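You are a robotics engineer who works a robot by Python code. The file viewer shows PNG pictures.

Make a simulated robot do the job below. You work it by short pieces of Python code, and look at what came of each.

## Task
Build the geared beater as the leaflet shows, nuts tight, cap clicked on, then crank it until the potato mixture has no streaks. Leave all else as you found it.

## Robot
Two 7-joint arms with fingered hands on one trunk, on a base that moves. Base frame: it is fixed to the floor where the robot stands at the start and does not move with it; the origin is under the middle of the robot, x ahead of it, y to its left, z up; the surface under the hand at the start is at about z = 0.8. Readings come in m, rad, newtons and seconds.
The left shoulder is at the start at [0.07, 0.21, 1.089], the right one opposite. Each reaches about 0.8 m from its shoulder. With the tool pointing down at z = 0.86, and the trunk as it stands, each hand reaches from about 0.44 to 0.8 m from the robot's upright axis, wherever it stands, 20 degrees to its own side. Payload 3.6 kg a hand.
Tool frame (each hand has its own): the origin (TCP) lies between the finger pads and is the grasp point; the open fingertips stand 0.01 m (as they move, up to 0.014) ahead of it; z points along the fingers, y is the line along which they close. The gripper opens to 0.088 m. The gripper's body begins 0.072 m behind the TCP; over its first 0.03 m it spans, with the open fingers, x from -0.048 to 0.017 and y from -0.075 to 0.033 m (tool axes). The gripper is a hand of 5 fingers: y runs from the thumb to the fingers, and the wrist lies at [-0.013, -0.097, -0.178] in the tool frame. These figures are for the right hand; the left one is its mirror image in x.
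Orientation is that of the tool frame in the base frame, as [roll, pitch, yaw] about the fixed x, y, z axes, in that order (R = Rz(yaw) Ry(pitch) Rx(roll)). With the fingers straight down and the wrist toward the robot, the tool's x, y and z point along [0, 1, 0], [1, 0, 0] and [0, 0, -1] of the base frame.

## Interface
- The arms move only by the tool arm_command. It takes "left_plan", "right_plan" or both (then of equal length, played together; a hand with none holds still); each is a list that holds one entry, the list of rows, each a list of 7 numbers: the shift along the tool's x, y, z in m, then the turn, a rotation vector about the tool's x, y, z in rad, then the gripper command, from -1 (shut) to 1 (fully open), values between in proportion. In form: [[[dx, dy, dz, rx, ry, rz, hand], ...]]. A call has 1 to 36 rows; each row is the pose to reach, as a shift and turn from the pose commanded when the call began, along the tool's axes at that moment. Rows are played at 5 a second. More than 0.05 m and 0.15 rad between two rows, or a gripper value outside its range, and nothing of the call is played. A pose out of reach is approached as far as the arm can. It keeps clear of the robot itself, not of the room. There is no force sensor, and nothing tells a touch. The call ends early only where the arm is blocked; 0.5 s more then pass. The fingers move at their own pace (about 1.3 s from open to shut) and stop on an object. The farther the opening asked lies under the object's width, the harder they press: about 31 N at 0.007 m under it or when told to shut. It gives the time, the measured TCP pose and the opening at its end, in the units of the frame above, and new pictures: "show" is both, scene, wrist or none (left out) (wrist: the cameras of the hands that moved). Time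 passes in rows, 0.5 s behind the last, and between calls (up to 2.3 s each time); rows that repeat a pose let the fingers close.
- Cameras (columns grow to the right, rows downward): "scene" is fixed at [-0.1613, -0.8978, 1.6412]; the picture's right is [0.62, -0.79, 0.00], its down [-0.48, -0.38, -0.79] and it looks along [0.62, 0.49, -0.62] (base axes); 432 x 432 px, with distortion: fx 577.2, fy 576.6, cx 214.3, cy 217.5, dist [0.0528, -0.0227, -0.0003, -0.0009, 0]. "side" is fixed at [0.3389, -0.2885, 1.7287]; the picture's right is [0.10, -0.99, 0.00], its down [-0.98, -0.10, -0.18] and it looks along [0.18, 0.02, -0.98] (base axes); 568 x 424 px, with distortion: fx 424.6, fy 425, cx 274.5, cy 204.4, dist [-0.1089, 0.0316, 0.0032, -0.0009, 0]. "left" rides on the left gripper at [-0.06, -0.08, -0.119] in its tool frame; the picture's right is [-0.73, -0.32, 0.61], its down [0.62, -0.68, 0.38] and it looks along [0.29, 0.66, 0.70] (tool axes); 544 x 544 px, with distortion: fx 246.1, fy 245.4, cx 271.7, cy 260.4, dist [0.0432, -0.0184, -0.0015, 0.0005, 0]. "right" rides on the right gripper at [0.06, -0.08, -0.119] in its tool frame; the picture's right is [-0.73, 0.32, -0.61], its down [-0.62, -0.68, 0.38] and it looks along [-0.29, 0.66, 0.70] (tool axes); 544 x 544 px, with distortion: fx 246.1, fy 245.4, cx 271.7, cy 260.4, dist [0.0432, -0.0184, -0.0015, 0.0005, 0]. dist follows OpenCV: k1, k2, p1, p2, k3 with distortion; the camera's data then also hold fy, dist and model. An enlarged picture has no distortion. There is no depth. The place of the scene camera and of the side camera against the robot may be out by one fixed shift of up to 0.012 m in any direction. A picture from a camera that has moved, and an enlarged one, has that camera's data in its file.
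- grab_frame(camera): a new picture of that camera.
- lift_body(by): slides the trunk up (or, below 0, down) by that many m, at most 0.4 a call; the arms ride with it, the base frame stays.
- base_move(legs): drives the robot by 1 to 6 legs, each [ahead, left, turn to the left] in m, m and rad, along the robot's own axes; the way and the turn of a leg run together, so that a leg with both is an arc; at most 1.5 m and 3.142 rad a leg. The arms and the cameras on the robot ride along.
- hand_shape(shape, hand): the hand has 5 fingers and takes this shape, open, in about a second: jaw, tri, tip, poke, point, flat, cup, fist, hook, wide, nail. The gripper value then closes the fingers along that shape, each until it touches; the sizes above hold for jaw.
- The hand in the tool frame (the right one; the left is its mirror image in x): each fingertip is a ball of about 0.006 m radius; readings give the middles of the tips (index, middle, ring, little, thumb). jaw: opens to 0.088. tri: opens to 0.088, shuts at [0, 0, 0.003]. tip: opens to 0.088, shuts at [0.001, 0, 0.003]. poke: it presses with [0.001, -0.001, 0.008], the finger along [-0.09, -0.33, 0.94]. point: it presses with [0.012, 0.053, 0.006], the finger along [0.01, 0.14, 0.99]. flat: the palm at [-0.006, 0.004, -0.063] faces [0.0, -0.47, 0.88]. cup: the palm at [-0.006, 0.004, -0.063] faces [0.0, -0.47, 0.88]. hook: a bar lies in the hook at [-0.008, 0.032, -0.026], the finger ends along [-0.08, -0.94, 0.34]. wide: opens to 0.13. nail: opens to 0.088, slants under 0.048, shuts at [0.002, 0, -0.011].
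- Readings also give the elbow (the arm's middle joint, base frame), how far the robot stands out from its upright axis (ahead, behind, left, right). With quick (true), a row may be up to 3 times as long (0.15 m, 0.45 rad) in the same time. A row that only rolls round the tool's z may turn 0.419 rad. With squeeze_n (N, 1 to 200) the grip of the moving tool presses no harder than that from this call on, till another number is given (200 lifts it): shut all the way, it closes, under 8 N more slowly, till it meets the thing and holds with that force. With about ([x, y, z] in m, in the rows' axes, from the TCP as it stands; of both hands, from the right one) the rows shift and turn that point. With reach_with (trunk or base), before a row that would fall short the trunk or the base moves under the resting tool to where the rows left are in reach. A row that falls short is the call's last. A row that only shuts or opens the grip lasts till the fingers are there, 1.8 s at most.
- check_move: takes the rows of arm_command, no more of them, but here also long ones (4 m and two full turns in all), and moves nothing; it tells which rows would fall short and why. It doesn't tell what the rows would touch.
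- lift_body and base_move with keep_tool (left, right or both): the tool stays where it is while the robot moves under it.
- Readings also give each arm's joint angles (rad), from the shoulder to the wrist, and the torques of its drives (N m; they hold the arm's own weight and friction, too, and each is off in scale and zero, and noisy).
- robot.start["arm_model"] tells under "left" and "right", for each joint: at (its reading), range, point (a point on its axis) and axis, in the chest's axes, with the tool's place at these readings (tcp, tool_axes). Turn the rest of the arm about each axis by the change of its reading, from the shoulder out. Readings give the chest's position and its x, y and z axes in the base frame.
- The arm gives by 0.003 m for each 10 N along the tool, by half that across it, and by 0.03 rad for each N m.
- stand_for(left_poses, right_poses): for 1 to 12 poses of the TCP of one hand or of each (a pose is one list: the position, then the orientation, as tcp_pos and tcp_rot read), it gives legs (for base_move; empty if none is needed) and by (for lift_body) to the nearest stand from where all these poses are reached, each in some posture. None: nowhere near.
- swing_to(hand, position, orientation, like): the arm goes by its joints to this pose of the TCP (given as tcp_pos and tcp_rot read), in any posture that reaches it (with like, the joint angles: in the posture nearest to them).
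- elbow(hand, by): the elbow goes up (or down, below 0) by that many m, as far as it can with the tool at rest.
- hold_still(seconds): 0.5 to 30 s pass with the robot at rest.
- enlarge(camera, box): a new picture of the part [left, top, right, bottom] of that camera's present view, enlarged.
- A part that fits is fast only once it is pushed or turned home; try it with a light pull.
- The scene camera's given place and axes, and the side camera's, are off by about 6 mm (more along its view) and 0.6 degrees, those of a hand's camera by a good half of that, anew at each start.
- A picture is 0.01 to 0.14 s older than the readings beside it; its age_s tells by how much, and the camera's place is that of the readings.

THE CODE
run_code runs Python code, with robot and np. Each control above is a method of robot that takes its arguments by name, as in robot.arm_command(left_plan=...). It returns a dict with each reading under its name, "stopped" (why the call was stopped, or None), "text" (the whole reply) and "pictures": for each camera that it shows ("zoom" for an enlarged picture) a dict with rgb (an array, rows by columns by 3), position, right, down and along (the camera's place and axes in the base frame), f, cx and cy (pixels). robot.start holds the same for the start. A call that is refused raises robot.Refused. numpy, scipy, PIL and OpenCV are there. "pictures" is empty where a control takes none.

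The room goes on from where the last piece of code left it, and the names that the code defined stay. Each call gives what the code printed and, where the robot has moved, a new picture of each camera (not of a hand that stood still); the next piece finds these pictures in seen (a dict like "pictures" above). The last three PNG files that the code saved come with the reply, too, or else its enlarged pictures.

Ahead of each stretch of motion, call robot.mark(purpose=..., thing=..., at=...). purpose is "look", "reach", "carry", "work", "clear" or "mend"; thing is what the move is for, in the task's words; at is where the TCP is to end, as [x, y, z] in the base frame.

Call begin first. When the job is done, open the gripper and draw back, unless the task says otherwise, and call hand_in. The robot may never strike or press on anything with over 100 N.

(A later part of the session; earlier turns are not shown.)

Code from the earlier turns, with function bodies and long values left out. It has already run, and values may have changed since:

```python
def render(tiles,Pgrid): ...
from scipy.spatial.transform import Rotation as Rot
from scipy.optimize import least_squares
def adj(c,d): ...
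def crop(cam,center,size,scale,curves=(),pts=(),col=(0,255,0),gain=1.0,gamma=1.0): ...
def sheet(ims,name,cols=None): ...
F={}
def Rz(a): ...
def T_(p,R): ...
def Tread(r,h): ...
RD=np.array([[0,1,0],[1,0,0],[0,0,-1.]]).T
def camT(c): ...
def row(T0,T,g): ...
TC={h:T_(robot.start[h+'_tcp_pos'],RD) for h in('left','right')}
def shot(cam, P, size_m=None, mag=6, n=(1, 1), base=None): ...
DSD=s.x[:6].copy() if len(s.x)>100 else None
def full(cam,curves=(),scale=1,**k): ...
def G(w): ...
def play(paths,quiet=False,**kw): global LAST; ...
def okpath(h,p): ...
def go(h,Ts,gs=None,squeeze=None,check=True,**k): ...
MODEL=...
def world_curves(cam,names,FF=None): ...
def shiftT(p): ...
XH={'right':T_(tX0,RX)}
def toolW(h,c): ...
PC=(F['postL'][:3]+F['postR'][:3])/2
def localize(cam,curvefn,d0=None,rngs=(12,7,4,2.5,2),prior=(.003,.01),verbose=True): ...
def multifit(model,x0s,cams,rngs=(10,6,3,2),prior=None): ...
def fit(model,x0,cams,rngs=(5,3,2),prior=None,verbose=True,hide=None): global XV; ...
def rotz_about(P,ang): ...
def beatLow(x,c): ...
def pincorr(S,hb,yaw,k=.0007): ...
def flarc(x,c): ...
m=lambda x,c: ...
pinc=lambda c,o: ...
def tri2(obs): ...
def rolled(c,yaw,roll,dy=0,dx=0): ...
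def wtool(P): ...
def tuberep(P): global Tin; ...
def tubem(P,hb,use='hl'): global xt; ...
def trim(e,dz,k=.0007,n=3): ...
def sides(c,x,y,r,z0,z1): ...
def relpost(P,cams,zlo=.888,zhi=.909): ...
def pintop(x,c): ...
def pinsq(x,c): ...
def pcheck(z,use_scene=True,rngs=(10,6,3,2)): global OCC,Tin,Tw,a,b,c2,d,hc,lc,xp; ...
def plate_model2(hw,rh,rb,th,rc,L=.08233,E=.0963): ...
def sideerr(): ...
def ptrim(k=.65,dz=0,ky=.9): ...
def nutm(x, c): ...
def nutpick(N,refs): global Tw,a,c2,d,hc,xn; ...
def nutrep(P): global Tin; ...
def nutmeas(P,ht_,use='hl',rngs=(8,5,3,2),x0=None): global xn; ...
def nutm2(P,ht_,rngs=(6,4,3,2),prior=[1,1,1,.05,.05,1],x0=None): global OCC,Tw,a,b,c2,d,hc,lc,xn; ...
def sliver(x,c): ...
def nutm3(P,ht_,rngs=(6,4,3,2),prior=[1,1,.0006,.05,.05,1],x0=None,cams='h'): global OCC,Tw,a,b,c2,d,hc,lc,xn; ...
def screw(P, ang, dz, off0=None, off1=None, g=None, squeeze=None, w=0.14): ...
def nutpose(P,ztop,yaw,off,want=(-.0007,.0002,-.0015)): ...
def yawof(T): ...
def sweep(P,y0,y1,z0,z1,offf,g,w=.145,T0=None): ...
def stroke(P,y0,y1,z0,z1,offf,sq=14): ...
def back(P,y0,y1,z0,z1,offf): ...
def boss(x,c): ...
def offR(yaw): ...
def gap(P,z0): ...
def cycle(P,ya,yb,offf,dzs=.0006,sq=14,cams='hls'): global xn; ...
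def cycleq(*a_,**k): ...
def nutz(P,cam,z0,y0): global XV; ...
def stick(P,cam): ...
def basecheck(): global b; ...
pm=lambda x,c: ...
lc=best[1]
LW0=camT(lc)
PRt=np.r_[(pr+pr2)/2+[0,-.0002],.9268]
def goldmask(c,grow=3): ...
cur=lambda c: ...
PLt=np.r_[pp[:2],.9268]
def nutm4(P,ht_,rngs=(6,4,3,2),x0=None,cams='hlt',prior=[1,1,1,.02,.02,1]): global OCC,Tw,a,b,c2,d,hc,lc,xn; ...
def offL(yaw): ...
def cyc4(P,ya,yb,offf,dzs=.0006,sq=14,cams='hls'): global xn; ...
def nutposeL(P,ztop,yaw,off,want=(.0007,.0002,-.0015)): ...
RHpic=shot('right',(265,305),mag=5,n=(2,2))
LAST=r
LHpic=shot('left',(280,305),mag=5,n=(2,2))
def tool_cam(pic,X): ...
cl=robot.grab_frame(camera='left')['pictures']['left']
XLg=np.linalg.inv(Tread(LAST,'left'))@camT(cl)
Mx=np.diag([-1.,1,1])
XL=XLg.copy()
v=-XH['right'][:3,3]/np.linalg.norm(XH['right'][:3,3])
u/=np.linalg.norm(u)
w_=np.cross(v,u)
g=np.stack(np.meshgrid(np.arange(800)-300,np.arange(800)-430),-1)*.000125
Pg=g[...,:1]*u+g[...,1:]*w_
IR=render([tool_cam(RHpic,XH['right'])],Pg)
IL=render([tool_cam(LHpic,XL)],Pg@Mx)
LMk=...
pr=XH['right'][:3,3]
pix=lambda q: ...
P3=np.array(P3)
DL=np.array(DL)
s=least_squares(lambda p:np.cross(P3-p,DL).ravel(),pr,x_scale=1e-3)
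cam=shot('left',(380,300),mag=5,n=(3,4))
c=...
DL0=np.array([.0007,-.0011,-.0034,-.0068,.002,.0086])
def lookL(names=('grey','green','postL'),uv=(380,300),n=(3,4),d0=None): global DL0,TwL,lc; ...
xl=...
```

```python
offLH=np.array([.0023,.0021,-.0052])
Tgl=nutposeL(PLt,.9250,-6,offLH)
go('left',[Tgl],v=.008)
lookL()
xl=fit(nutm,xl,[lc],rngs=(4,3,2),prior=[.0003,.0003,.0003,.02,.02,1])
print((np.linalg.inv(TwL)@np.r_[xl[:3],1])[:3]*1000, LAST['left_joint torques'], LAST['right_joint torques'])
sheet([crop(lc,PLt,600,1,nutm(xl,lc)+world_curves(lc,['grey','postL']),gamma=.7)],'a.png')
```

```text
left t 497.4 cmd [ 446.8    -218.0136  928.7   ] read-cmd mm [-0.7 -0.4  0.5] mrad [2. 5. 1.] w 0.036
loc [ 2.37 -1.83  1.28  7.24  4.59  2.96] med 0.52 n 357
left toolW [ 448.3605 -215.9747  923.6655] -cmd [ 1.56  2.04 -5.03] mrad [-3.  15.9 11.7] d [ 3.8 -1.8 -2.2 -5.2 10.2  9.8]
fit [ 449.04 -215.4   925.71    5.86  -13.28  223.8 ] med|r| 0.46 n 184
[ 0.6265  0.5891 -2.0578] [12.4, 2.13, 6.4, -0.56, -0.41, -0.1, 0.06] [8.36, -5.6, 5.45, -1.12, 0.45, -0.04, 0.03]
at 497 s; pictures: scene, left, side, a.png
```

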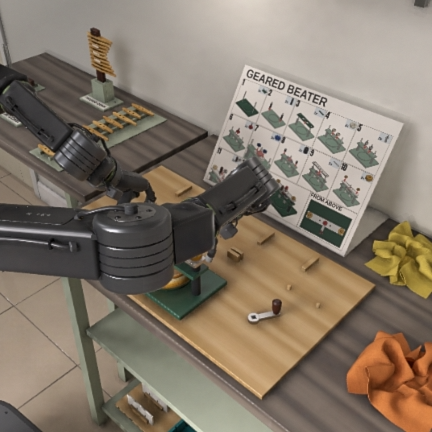

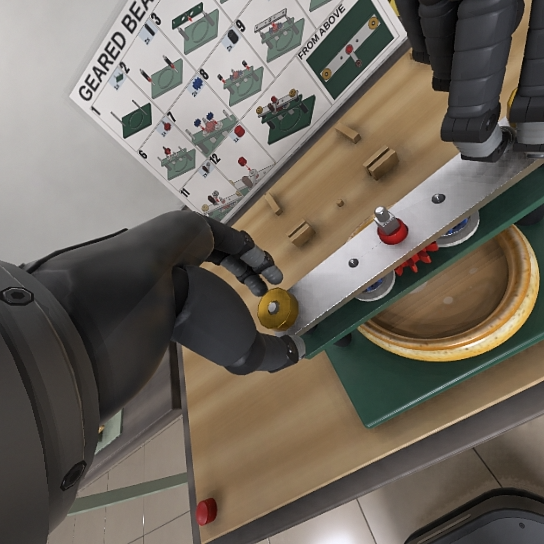

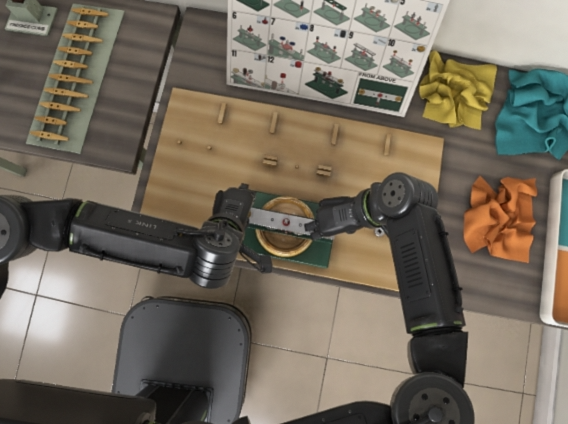

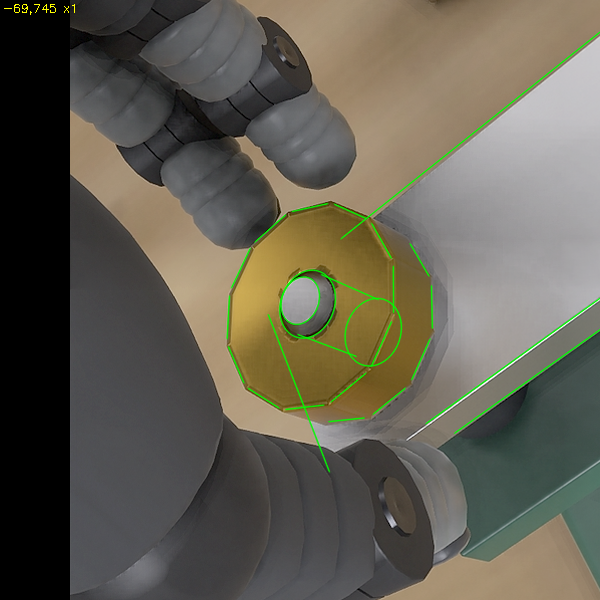

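```python
def screwp(h,P,ang,dz,off0,off1,g=-1.,w=.12):
    off0=np.array(off0);off1=np.array(off1)
    T0=shiftT(off0)@TC[h]; L=abs(np.radians(ang))/w; n=int(np.ceil(L))
    while True:
        k=np.arange(n); wt=np.minimum(1,np.minimum((k+.8)/2.2,(n-k-.35)/2.6))
        if L*wt.max()/wt.sum()<=1: break
        n+=1
    uu=np.cumsum(wt)/wt.sum()
    return [(shiftT(-(off0+(off1-off0)*s_)+[0,0,dz*s_])@rotz_about(P,np.radians(ang)*s_)@T0,g) for s_ in uu]
pL=screwp('left',PLt,-104,-.0003,[.0018,.002,-.005],[.0018,.002,-.005])
assert okpath('left',pL)
robot.mark(purpose='work',thing='brass nut (left)',at=pL[-1][0][:3,3].round(4).tolist())
play({'left':[(TC['left'].copy(),-1.)],'right':[(TC['right'].copy(),-1.)]},squeeze_n=25)
def inhandL():
    # nut's corner angle in the left hand, from the left camera alone
    cam=shot('left',(272,305),mag=5); ct=tool_cam(cam,np.diag([1.,1,1,1])@T_(np.zeros(3),RD)@XH['left'])
    ct['mask']=goldmask(ct)
    x=multifit(nutm,[np.r_[0,0,.0015,0,0,y] for y in np.radians([0,7.5,15,22.5])],[ct],rngs=(12,8,4,2),prior=[.002,.002,.002,.03,.03,1])
    return x,ct
def inhandR():
    cam=shot('right',(265,305),mag=5); ct=tool_cam(cam,T_(np.zeros(3),RD)@XH['right'])
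    ct['mask']=goldmask(ct)
    x=multifit(nutm,[np.r_[0,0,.0015,0,0,y] for y in np.radians([0,7.5,15,22.5])],[ct],rngs=(12,8,4,2),prior=[.002,.002,.002,.03,.03,1])
    return x,ct
xa,ca=inhandL(); xr0,cr0=inhandR(); print(LAST['left_joint torques'], LAST['right_joint torques'])
play({'left':pL})
xb,cb=inhandL(); print(LAST['left_joint torques'], LAST['right_joint torques'])
print('in hand',np.degrees([xa[5],xb[5]])%30)
sheet([full(ca,nutm(xa,ca),gamma=.7),full(cb,nutm(xb,cb),gamma=.7),full(cr0,nutm(xr0,cr0),gamma=.7)],'a.png')
```

```text
left t 499.0 cmd [ 446.8    -218.0136  928.7   ] read-cmd mm [ 1.3 -0.5 -0.2] mrad [1. 6. 1.] w 0.0165
right t 499.0 cmd [ 433.2179 -385.0691  926.5887] read-cmd mm [1.  3.  0.6] mrad [ 1.  4. -1.] w 0.0164
best 0.54 [  -0.05    0.28    2.2   -56.31    2.32 -197.59]
best 0.35 [  0.4    0.05   3.88  -1.18  21.93 434.48]
[12.41, 1.62, 6.04, -0.41, -0.19, -0.23, -0.03] [9.45, -4.41, 5.44, -0.87, 0.24, -0.4, 0.12]
left t 503.2 cmd [ 447.0066 -216.3016  928.4   ] read-cmd mm [ 0.7  0.5 -0.9] mrad [-0.  4.  0.] w 0.0137
best 0.41 [ -0.25   0.31   2.74  33.48  -4.24 -43.79]
[14.19, -0.09, 6.0, 1.37, 0.24, -0.05, 0.02] [8.78, -4.59, 5.24, -1.51, 0.05, -0.35, 0.05]
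in hand [18.679 27.491]
at 503 s; pictures: scene, right, left, side, a.png
```

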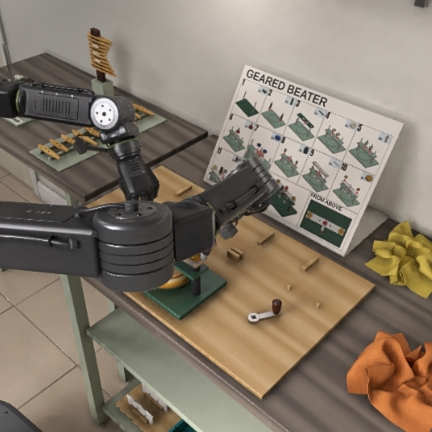

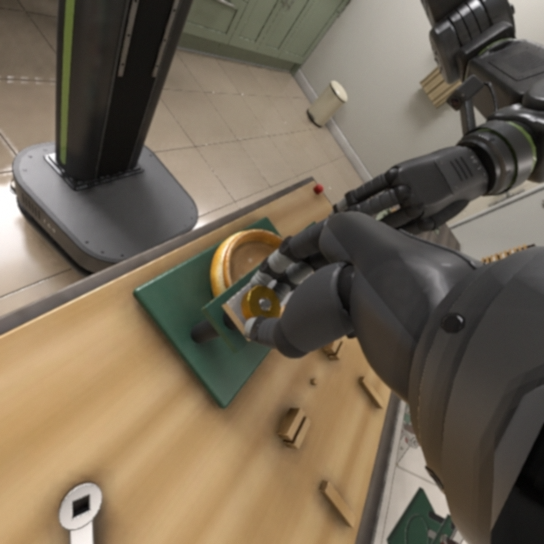

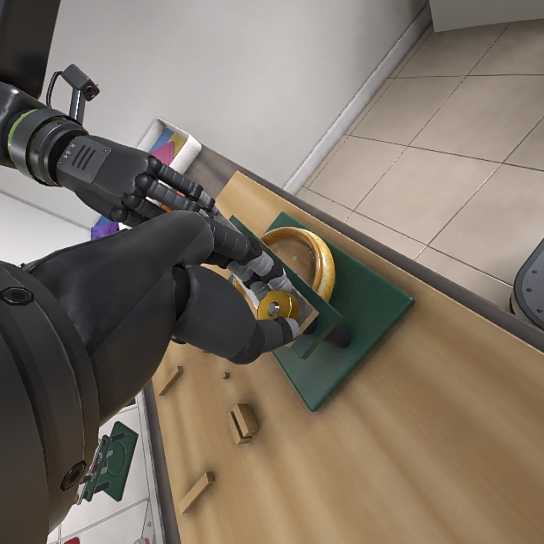

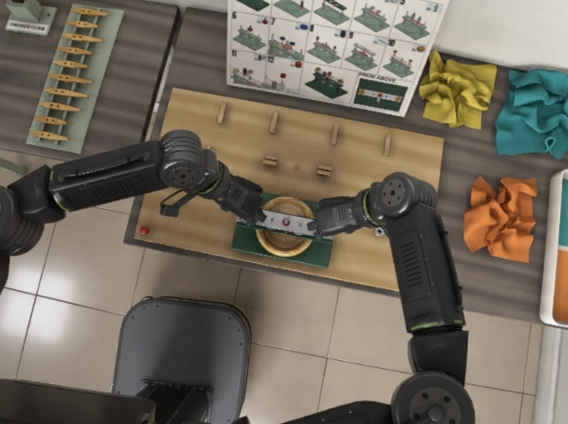

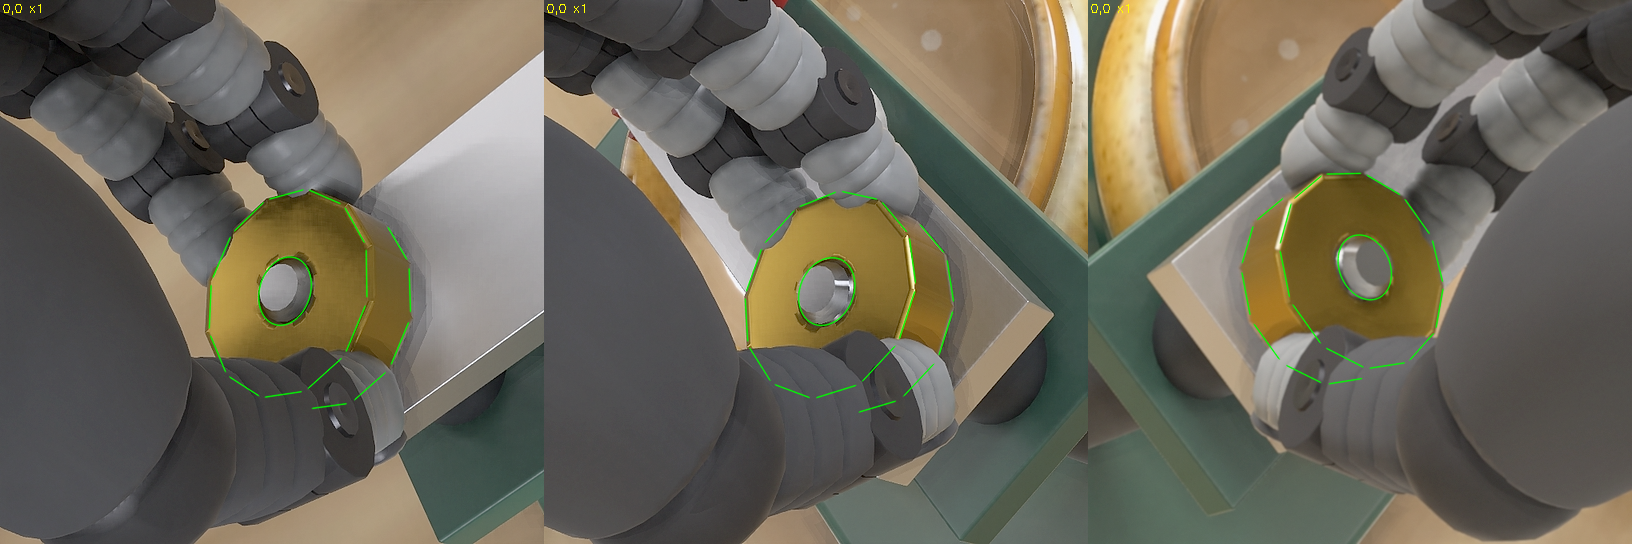

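```python
pRr=screwp('right',PRt,-100,-.0003,[.0012,.0045,-.0035],[.0022,.005,-.0027])
assert okpath('right',pRr)
robot.mark(purpose='work',thing='brass nut (right)',at=pRr[-1][0][:3,3].round(4).tolist())
play({'right':pRr})
xr1,cr1=inhandR(); print(LAST['left_joint torques'], LAST['right_joint torques'],LAST['right_fingertips'],LAST['left_fingertips'])
print('in hand',np.degrees([xr0[5],xr1[5]])%30)
sheet([full(cr0,nutm(xr0,cr0),gamma=.7),full(cr1,nutm(xr1,cr1),gamma=.7)],'a.png')
```

```text
right t 507.0 cmd [ 432.056  -383.3781  925.4887] read-cmd mm [-0.1  3.2  0.4] mrad [ 3.  6. 12.] w 0.0152
best 0.54 [ -0.11  -0.3    3.11 -11.04   2.91 145.69]
[13.87, -0.19, 6.29, 1.63, 0.55, -0.17, 0.05] [4.39, -3.46, 5.94, -0.62, -0.35, 0.13, 0.26] [[0.0071, 0.0145, 0.003], [-0.0076, 0.0146, 0.0028], [-0.0211, -0.0031, -0.0553], [-0.0311, -0.0046, -0.0591], [-0.0036, -0.0145, 0.0014]] [[-0.0105, 0.0122, 0.0033], [0.0046, 0.0161, 0.0028], [0.0221, -0.004, -0.0546], [0.031, -0.0047, -0.0595], [-0.002, -0.0141, 0.0025]]
in hand [24.8936  8.3476]
at 507 s; pictures: scene, right, side, a.png
```

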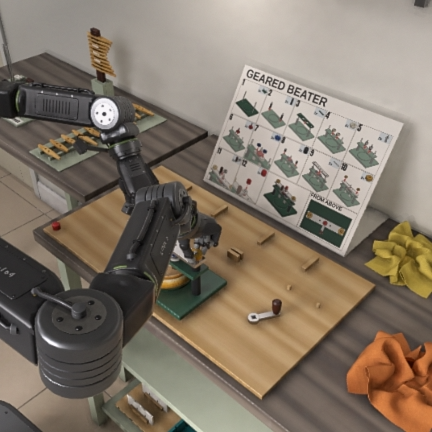

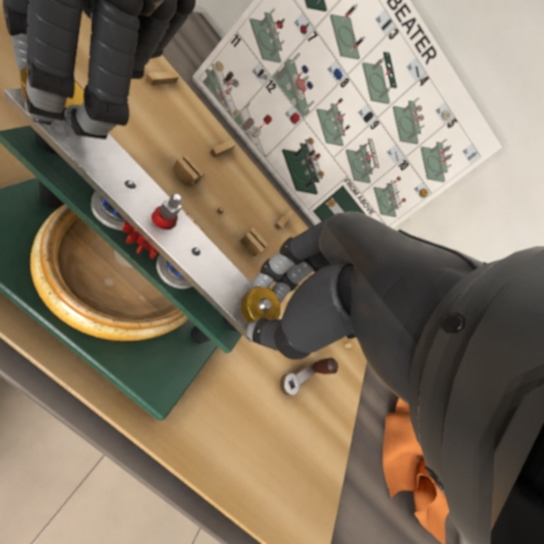

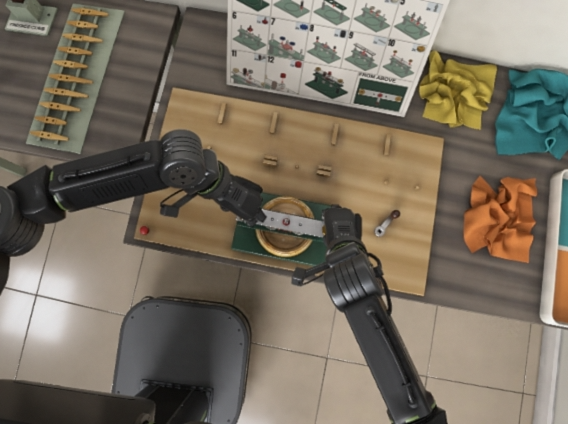

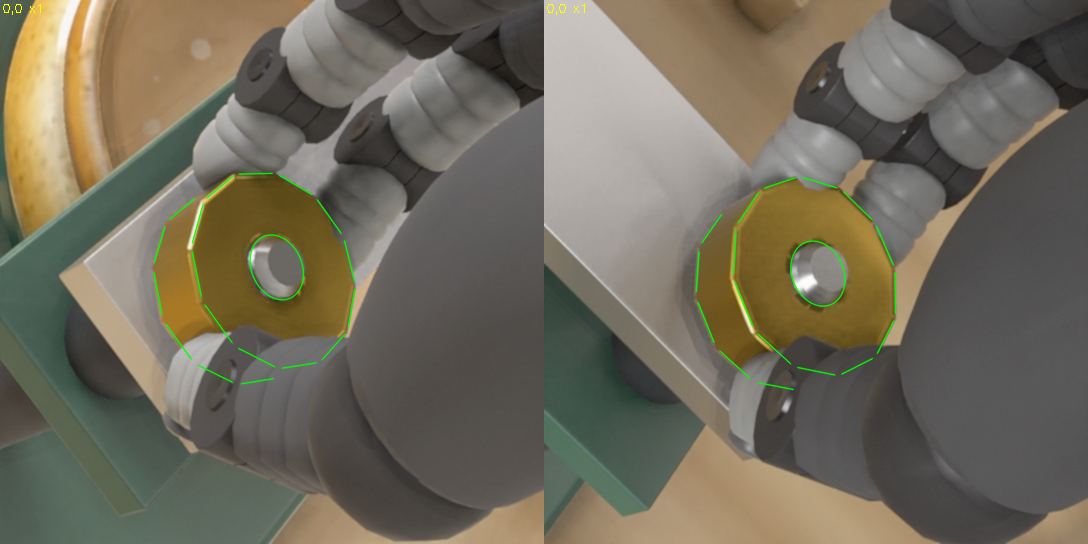

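```python
yr_w0=(np.degrees(xr1[5])+yawof(Tread(LAST,'right')))%30; yl_w0=(np.degrees(xb[5])+yawof(Tread(LAST,'left')))%30
oL=[.0018,.002,-.005]
go_=G(.037)
robot.mark(purpose='work',thing='brass nuts',at=TC['left'][:3,3].round(4).tolist())
play({'left':[(TC['left'].copy(),go_)],'right':[(TC['right'].copy(),go_)]},quiet=True)
pL=screwp('left',PLt,100,0,oL,oL,g=go_,w=.145); pRr=screwp('right',PRt,66,0,[.0022,.005,-.0027],[.0015,.0047,-.003],g=go_,w=.11)
t=robot.check_move(left_plan=[[row(TC['left'],T,g) for T,g in pL]],right_plan=[[row(TC['right'],T,g) for T,g in (pRr+[pRr[-1]]*9)[:len(pL)]]])['text']; print(len(pL),len(pRr),t[:150])
assert 'every row is in reach' in t
play({'left':pL,'right':pRr})
xa,ca=inhandL(); xr0,cr0=inhandR()
print('world yaw L',yl_w0,(np.degrees(xa[5])+yawof(Tread(LAST,'left')))%30,'R',yr_w0,(np.degrees(xr0[5])+yawof(Tread(LAST,'right')))%30)
sheet([full(ca,nutm(xa,ca),gamma=.7),full(cr0,nutm(xr0,cr0),gamma=.7)],'a.png')
```

```text
14 13 every row is in reach
left fingertips at the last pose, as now bent (base frame): [[0.469, -0.23, 0.926], [0.472, -0.215, 0.926], [0.444, -0.196, 0.97
left t 512.1 cmd [ 446.7478 -217.9578  928.4   ] read-cmd mm [1.5 1.3 0.5] mrad [ 1. -2.  3.] w 0.0371
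right t 512.1 cmd [ 432.4106 -384.6014  925.7887] read-cmd mm [-0.   0.8  2.1] mrad [-1.  0.  3.] w 0.0381
best 0.62 [ -0.77  -0.93   3.01 -29.11  -3.48 291.77]
best 0.55 [ 1.07  0.9   3.84 -7.96 48.03 54.61]
world yaw L 7.495168052051298 6.874021753261806 R 13.05849179887353 13.328059362259765
at 512 s; pictures: scene, right, left, side, a.png
```

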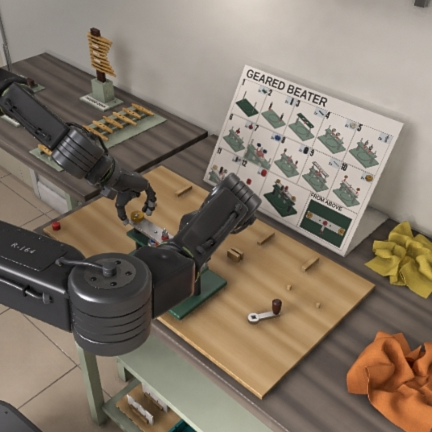

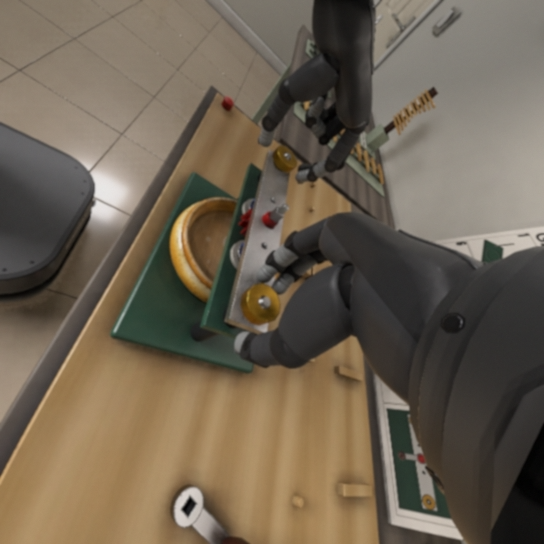

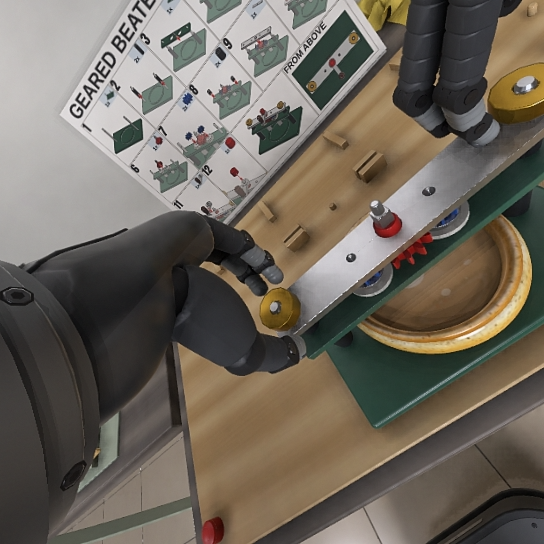

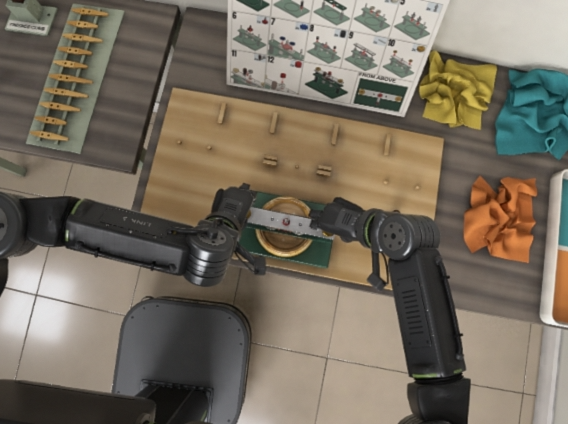

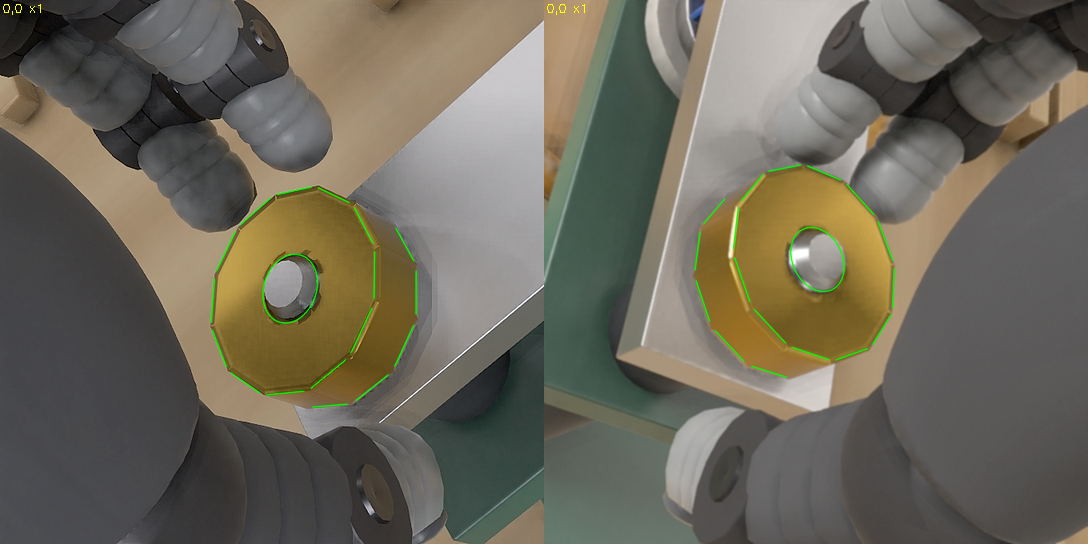

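```python
play({'left':[(TC['left'].copy(),-1.)],'right':[(TC['right'].copy(),-1.)]},squeeze_n=35)
pL=screwp('left',PLt,-97,-.0002,oL,oL,w=.11); pRr=screwp('right',PRt,-22,0,[.0015,.0047,-.003],[.0016,.0048,-.003],w=.04)
print(len(pL),len(pRr))
play({'left':pL,'right':pRr})
xb,cb=inhandL(); xr1,cr1=inhandR()
print(LAST['left_joint torques'], LAST['right_joint torques'],LAST['right_fingertips'],LAST['left_fingertips'])
print('in hand L',np.degrees([xa[5],xb[5]])%30,'R',np.degrees([xr0[5],xr1[5]])%30)
print('world yaw L',yl_w0,(np.degrees(xb[5])+yawof(Tread(LAST,'left')))%30,'R',yr_w0,(np.degrees(xr1[5])+yawof(Tread(LAST,'right')))%30)
sheet([full(cb,nutm(xb,cb),gamma=.7),full(cr1,nutm(xr1,cr1),gamma=.7)],'a.png')
```

```text
left t 513.9 cmd [ 446.7478 -217.9578  928.4   ] read-cmd mm [1.7 1.2 0.1] mrad [ 2. -2.  3.] w 0.0149
right t 513.9 cmd [ 432.4106 -384.6014  925.7887] read-cmd mm [ 1.5 -0.7  0.9] mrad [-0. -3.  0.] w 0.0126
18 12
left t 518.2 cmd [ 446.9584 -216.3325  928.2   ] read-cmd mm [ 2.  -0.7 -0.3] mrad [-3. -2.  4.] w 0.0135
right t 518.2 cmd [ 432.2229 -384.1613  925.7887] read-cmd mm [-1.5  2.   1.7] mrad [ 3.  6. 19.] w 0.0131
best 0.54 [ -0.96  -2.52   3.44  15.69  -3.52 245.23]
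best 0.17 [  -6.65    3.63   10.29 -106.93 -135.49  302.52]
[12.9, -2.45, 6.12, 3.99, 1.8, -1.26, 0.25] [7.0, -2.64, 7.65, -2.47, -0.61, 1.58, 0.19] [[0.0083, 0.0138, 0.0022], [-0.0095, 0.0163, 0.0028], [-0.0214, -0.0036, -0.0547], [-0.0306, -0.0044, -0.0581], [-0.0028, -0.0134, 0.0022]] [[-0.0081, 0.0153, 0.004], [0.0078, 0.0126, 0.0028], [0.021, -0.0045, -0.0552], [0.0309, -0.0049, -0.0597], [0.0017, -0.0151, 0.0019]]
in hand L [16.7173 14.0509] R [ 3.1291 17.3331]
world yaw L 7.495168052051298 27.262781460584364 R 13.05849179887353 6.447806074079665
at 518 s; pictures: scene, right, left, side, a.png
```

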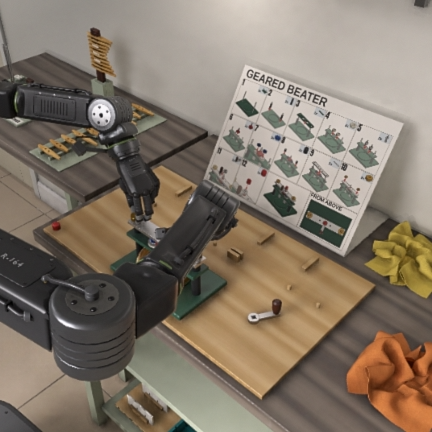

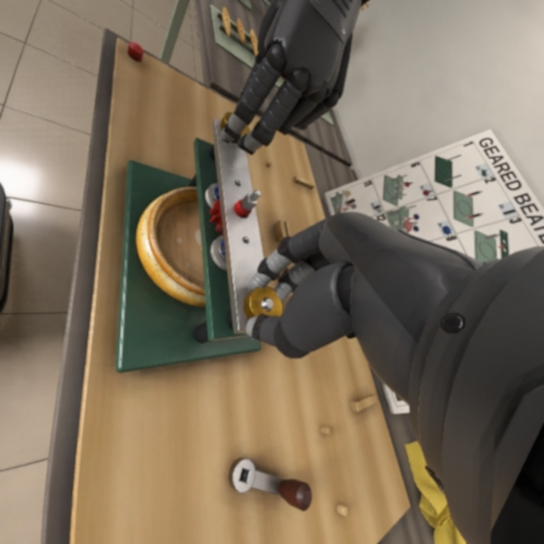

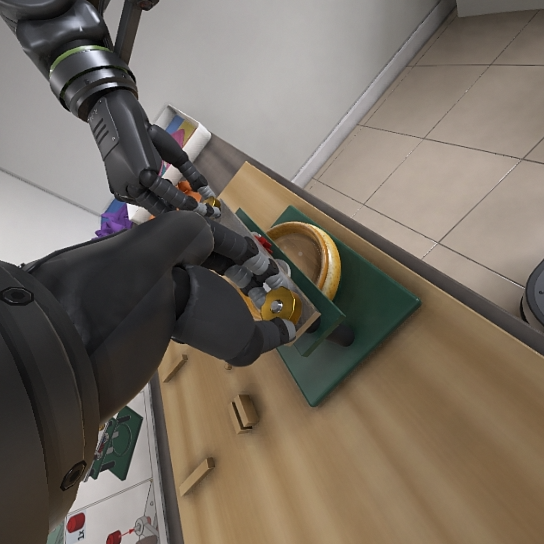

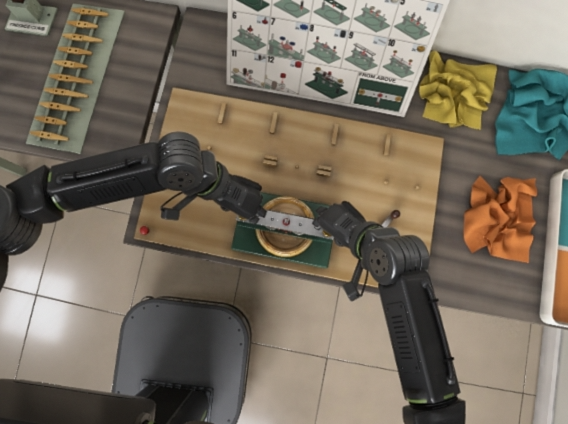

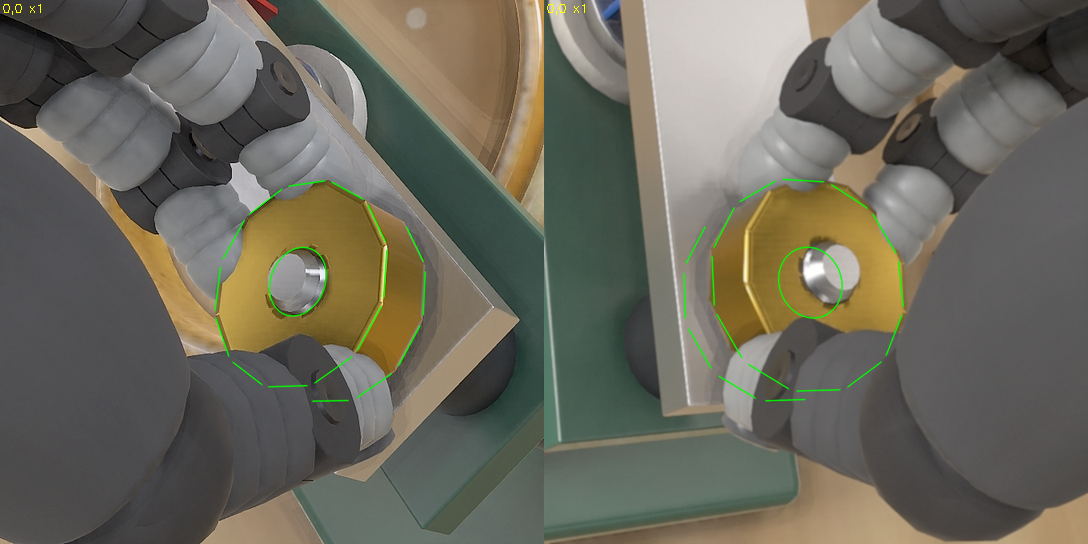

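```python
def refitR(x0):
    cam=shot('right',(265,305),mag=5); ct=tool_cam(cam,T_(np.zeros(3),RD)@XH['right']); ct['mask']=goldmask(ct)
    x=multifit(nutm,[np.r_[x0[0]+dx,x0[1]+dy,x0[2],0,0,y] for y in np.radians([0,7.5,15,22.5]) for dx,dy in((0,0),(-.001,-.001),(0,-.002))],[ct],rngs=(6,4,2),prior=[.001,.001,.001,.02,.02,1]); return x,ct
xr1,cr1=refitR([.0005,-.001,.0033])
print('R in hand',np.degrees(xr1[5])%30,'world',(np.degrees(xr1[5])+yawof(Tread(LAST,'right')))%30)
b=adj(shot('side',PC,n=(2,2)),DSD)
print(F['grey'])
xg=fit(MODEL['grey'],F['grey'],[b],rngs=(15,10,6,3,2),prior=[1,1,.00001]+[1]*(len(F['grey'])-3) if len(F['grey'])==4 else [1,1,.00001,.0001,.0001,1])
print((xg-F['grey'])*1000)
print(okpath('left',screwp('left',PLt,-25,0,oL,oL)))
sheet([full(cr1,nutm(xr1,cr1),gamma=.7),full(b,MODEL['grey'](xg,b),gamma=.7)],'a.png')
```

```text
best 0.48 [  2.2   -2.41   1.58  16.4  -14.21 197.22]
R in hand 11.300087323519683 world 0.4147874924349182
[ 0.4419 -0.2971  0.9106 -0.001   0.0059 -0.0879]
fit [ 442.7  -297.31  910.61   -1.      5.92  -93.12] med|r| 0.35 n 307
[ 0.7788 -0.1767  0.0001  0.0005 -0.0018 -5.2058]
True
at 518 s; pictures: scene, side
```

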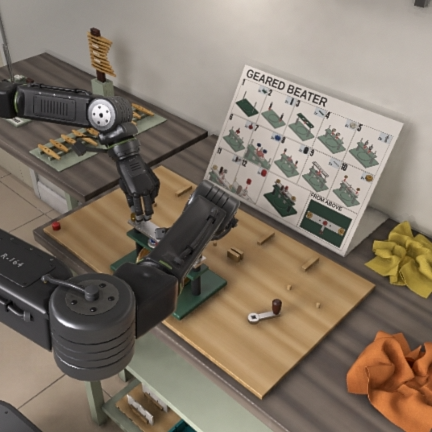

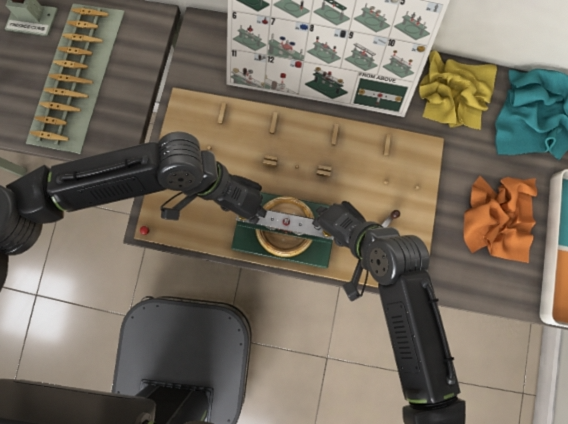

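```python
sheet([full(cr0,nutm(xr0,cr0),1.5,gamma=.7),full(cr1,nutm(xr1,cr1),1.5,gamma=.7)],'b.png')
```

```text
at 518 s; pictures: b.png
```

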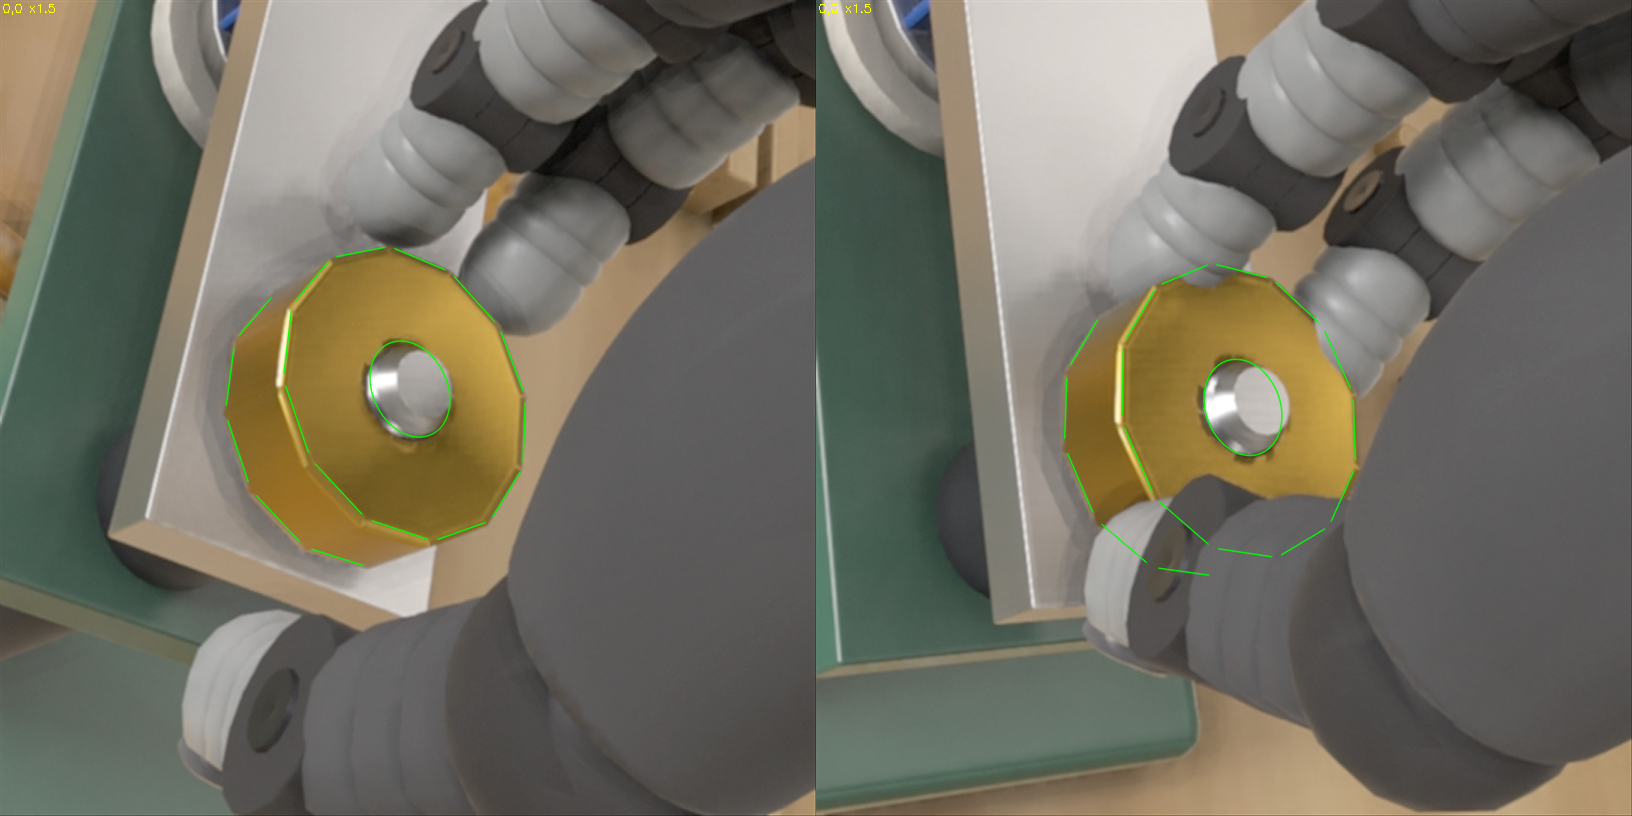

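```python
def refitL(x0):
    cam=shot('left',(272,305),mag=5); ct=tool_cam(cam,T_(np.zeros(3),RD)@XH['left']); ct['mask']=goldmask(ct)
    x=multifit(nutm,[np.r_[x0[0]+dx,x0[1]+dy,x0[2],0,0,y] for y in np.radians([0,7.5,15,22.5]) for dx,dy in((0,0),(.001,.001),(0,-.0015),(-.001,.001))],[ct],rngs=(6,4,2),prior=[.001,.001,.001,.02,.02,1]); return x,ct
def both(aL,aR):
    global xb,cb,xr1,cr1
    pl={}
    if aL: pl['left']=screwp('left',PLt,aL,0,oL,oL,w=.07)
    if aR: pl['right']=screwp('right',PRt,aR,0,[.0016,.0048,-.003],[.0016,.0048,-.003],w=.07)
    for h in pl: assert okpath(h,pl[h])
    play(pl)
    xb,cb=refitL(xb); xr1,cr1=refitR([xr1[0]-.0005,xr1[1]+.001,.0025])
    print(LAST['left_joint torques'], LAST['right_joint torques'])
    print('in hand L',np.degrees(xb[5])%30,'R',np.degrees(xr1[5])%30)
    print('world yaw L',(np.degrees(xb[5])+yawof(Tread(LAST,'left')))%30,'R',(np.degrees(xr1[5])+yawof(Tread(LAST,'right')))%30)
    sheet([full(cb,nutm(xb,cb),gamma=.7),full(cr1,nutm(xr1,cr1),gamma=.7)],'a.png')
both(-20,-20)
```

```text
left t 520.2 cmd [ 447.3052 -216.1772  928.2   ] read-cmd mm [ 3.5 -2.8 -0.3] mrad [ 0. -3.  2.] w 0.0134
right t 520.2 cmd [ 432.3245 -383.6737  925.7887] read-cmd mm [ 2.1 -4.5 -0.3] mrad [ 2. -1.  1.] w 0.0131
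best 0.52 [ -1.84  -3.58   3.89  16.29   6.2  264.26]
best 0.2 [ -0.37  -2.18   2.77  -8.83 -16.41 443.66]
[12.26, -3.05, 5.37, 2.39, 1.27, -0.58, 0.14] [3.58, -5.67, 5.0, 6.04, 2.59, 0.65, 0.63]
in hand L 15.14069744741186 R 25.419688384131476
world yaw L 8.242397945677311 R 23.448902928690188
at 520 s; pictures: scene, right, left, side, a.png
```

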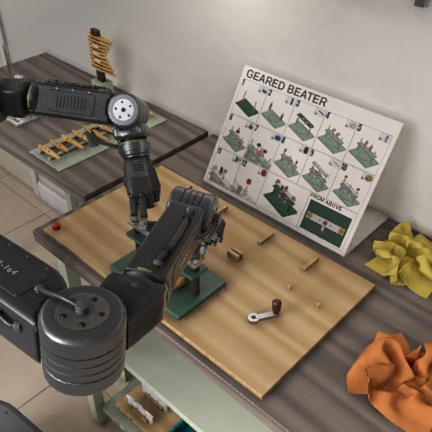

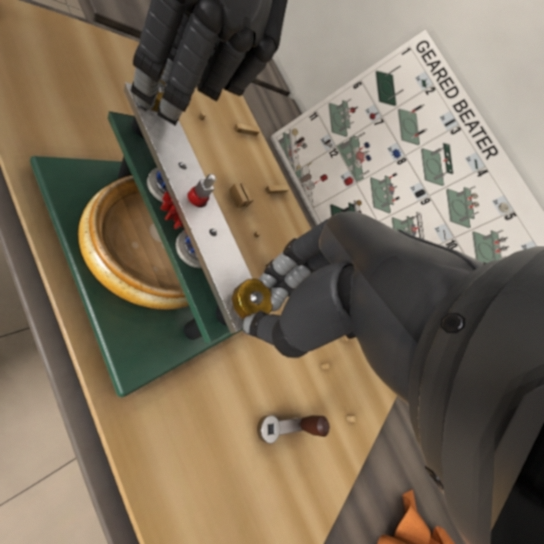

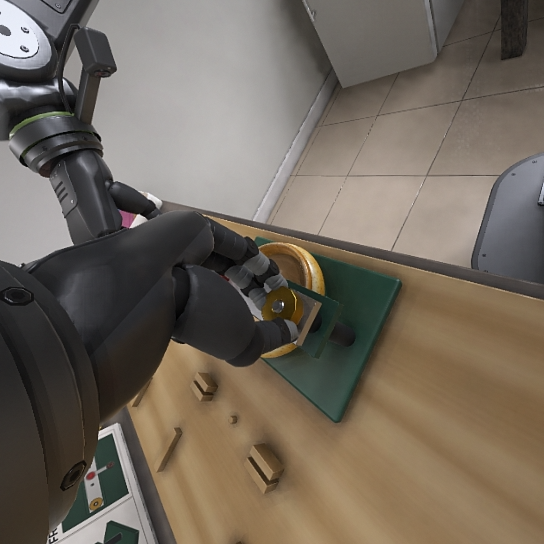

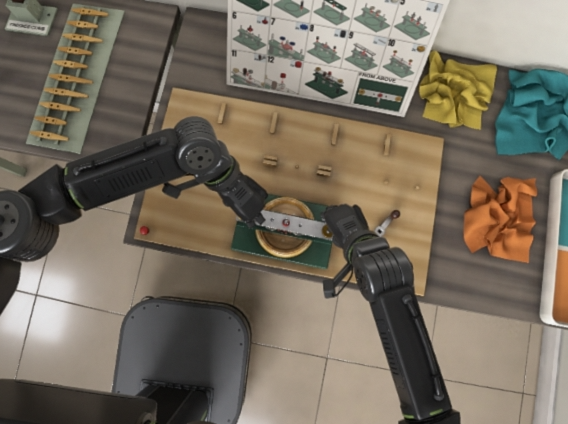

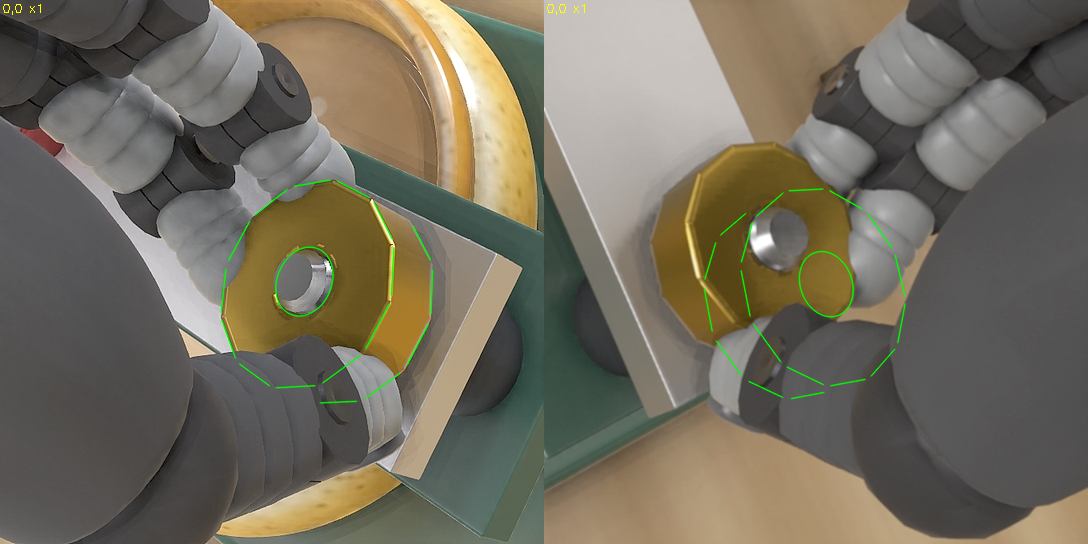

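```python
play({'left':[(TC['left'].copy(),go_)],'right':[(TC['right'].copy(),go_)]},quiet=True)
pL=screwp('left',PLt,112,0,oL,oL,g=go_,w=.145)
assert okpath('left',pL)
play({'left':pL})
b=adj(shot('side',PC,n=(2,2)),DSD)
xg=fit(MODEL['grey'],F['grey'],[b],rngs=(15,10,6,3,2),prior=[1,1,.00001,.0001,.0001,1]); print((xg-F['grey'])*1000)
xa,ca=inhandL(); xr1,cr1=inhandR()
print('world yaw L',(np.degrees(xa[5])+yawof(Tread(LAST,'left')))%30,'R',(np.degrees(xr1[5])+yawof(Tread(LAST,'right')))%30)
sheet([full(ca,nutm(xa,ca),gamma=.7),full(cr1,nutm(xr1,cr1),gamma=.7),full(b,MODEL['grey'](xg,b),.65,gamma=.7)],'a.png')
```

```text
left t 525.7 cmd [ 446.6882 -217.8832  928.2   ] read-cmd mm [0.5 0.8 1.8] mrad [ 2.  3. -1.] w 0.0372
fit [ 441.36 -296.99  910.61   -1.01    5.92  -98.77] med|r| 0.32 n 317
[ -0.5674   0.1407  -0.      -0.001   -0.0016 -10.8567]
best 0.62 [ -0.94  -0.44   2.66   0.28   8.69 373.89]
best 0.49 [ -1.69   2.23   2.88 -46.78 -31.94 -44.43]
world yaw L 6.365624432615169 R 25.65508673405889
at 526 s; pictures: scene, right, left, side
```

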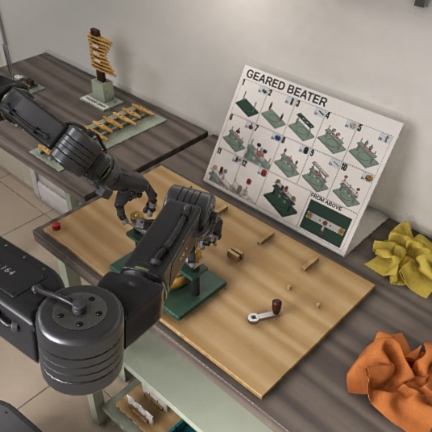

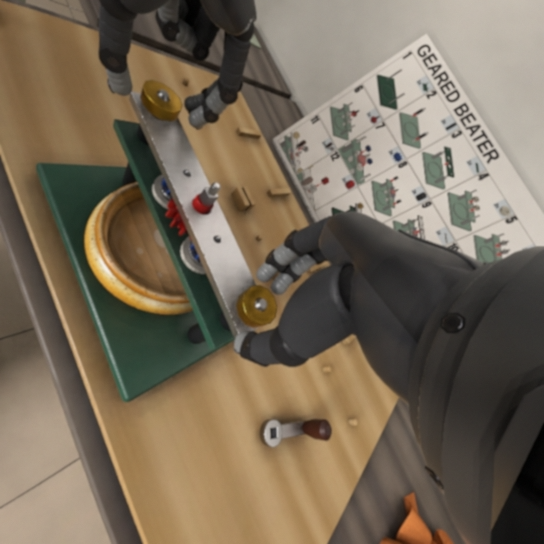

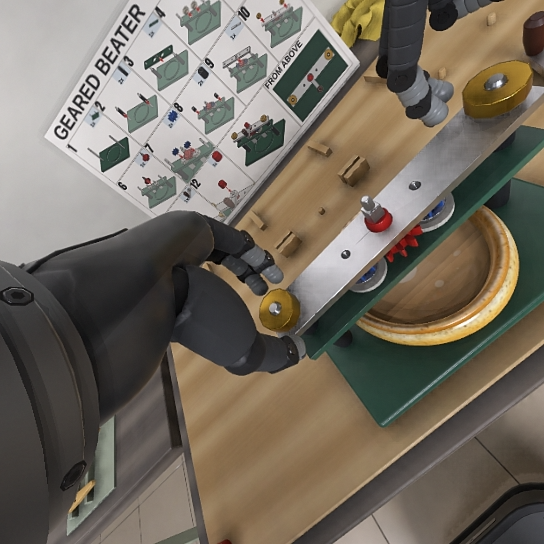

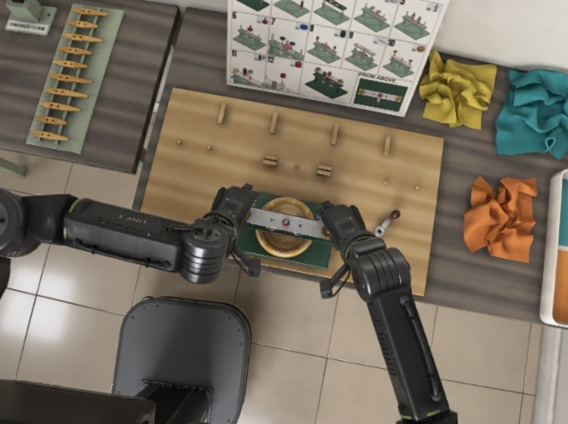

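```python
ASM=['grey','green','postL','postR','shortL','shortR','nutR','nutL','gear','pinL','pinR']
for n in ASM: print(n,np.round(F[n]*1000,1))
def moveframe(xg):
    global PLt,PRt
    g0=F['grey'].copy(); da=xg[5]-g0[5]; R2=Rz(da)[:2,:2]
    mv=lambda p: xg[:2]+R2@(np.array(p[:2])-g0[:2])
    for n in ASM:
        F[n]=np.array(F[n],float).copy(); F[n][:2]=mv(F[n])
        if n in('grey','green') and len(F[n])==6: F[n][5]+=da
        elif n=='green': F[n][-1]+=da
    PLt=np.r_[mv(PLt),PLt[2]]; PRt=np.r_[mv(PRt),PRt[2]]
cL=shot('right',(160,100),mag=6); cR=shot('left',(495,90),mag=6)
sheet([full(cL,gamma=.7),full(cR,gamma=.7)],'a.png')
```

```text
grey [ 441.9 -297.1  910.6   -1.     5.9  -87.9]
green [ 442.3 -295.6  883.5   -4.5    1.1  -84.3]
postL [ 449.4 -215.2  926.8    3.     4.   887. ]
postR [ 435.3 -379.4  926.8    3.     4.   887. ]
shortL [ 448.9 -214.8  903.4  883.4    8.9    4.3]
shortR [ 435.1 -378.8  903.4  883.4    8.9    4.3]
nutR [   435.4   -379.5    924.6      0.       0.  -23924.5]
nutL [ 449.4 -215.2  924.9    0.     0.     0. ]
gear [ 442.3 -296.4  901.1    7.1    0.5 1490.6]
pinL [ 443.5 -269.7  900.6    0.     0.  -443.6]
pinR [ 439.6 -323.2  900.8    0.     0.   324.4]
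at 526 s; pictures: a.png
```

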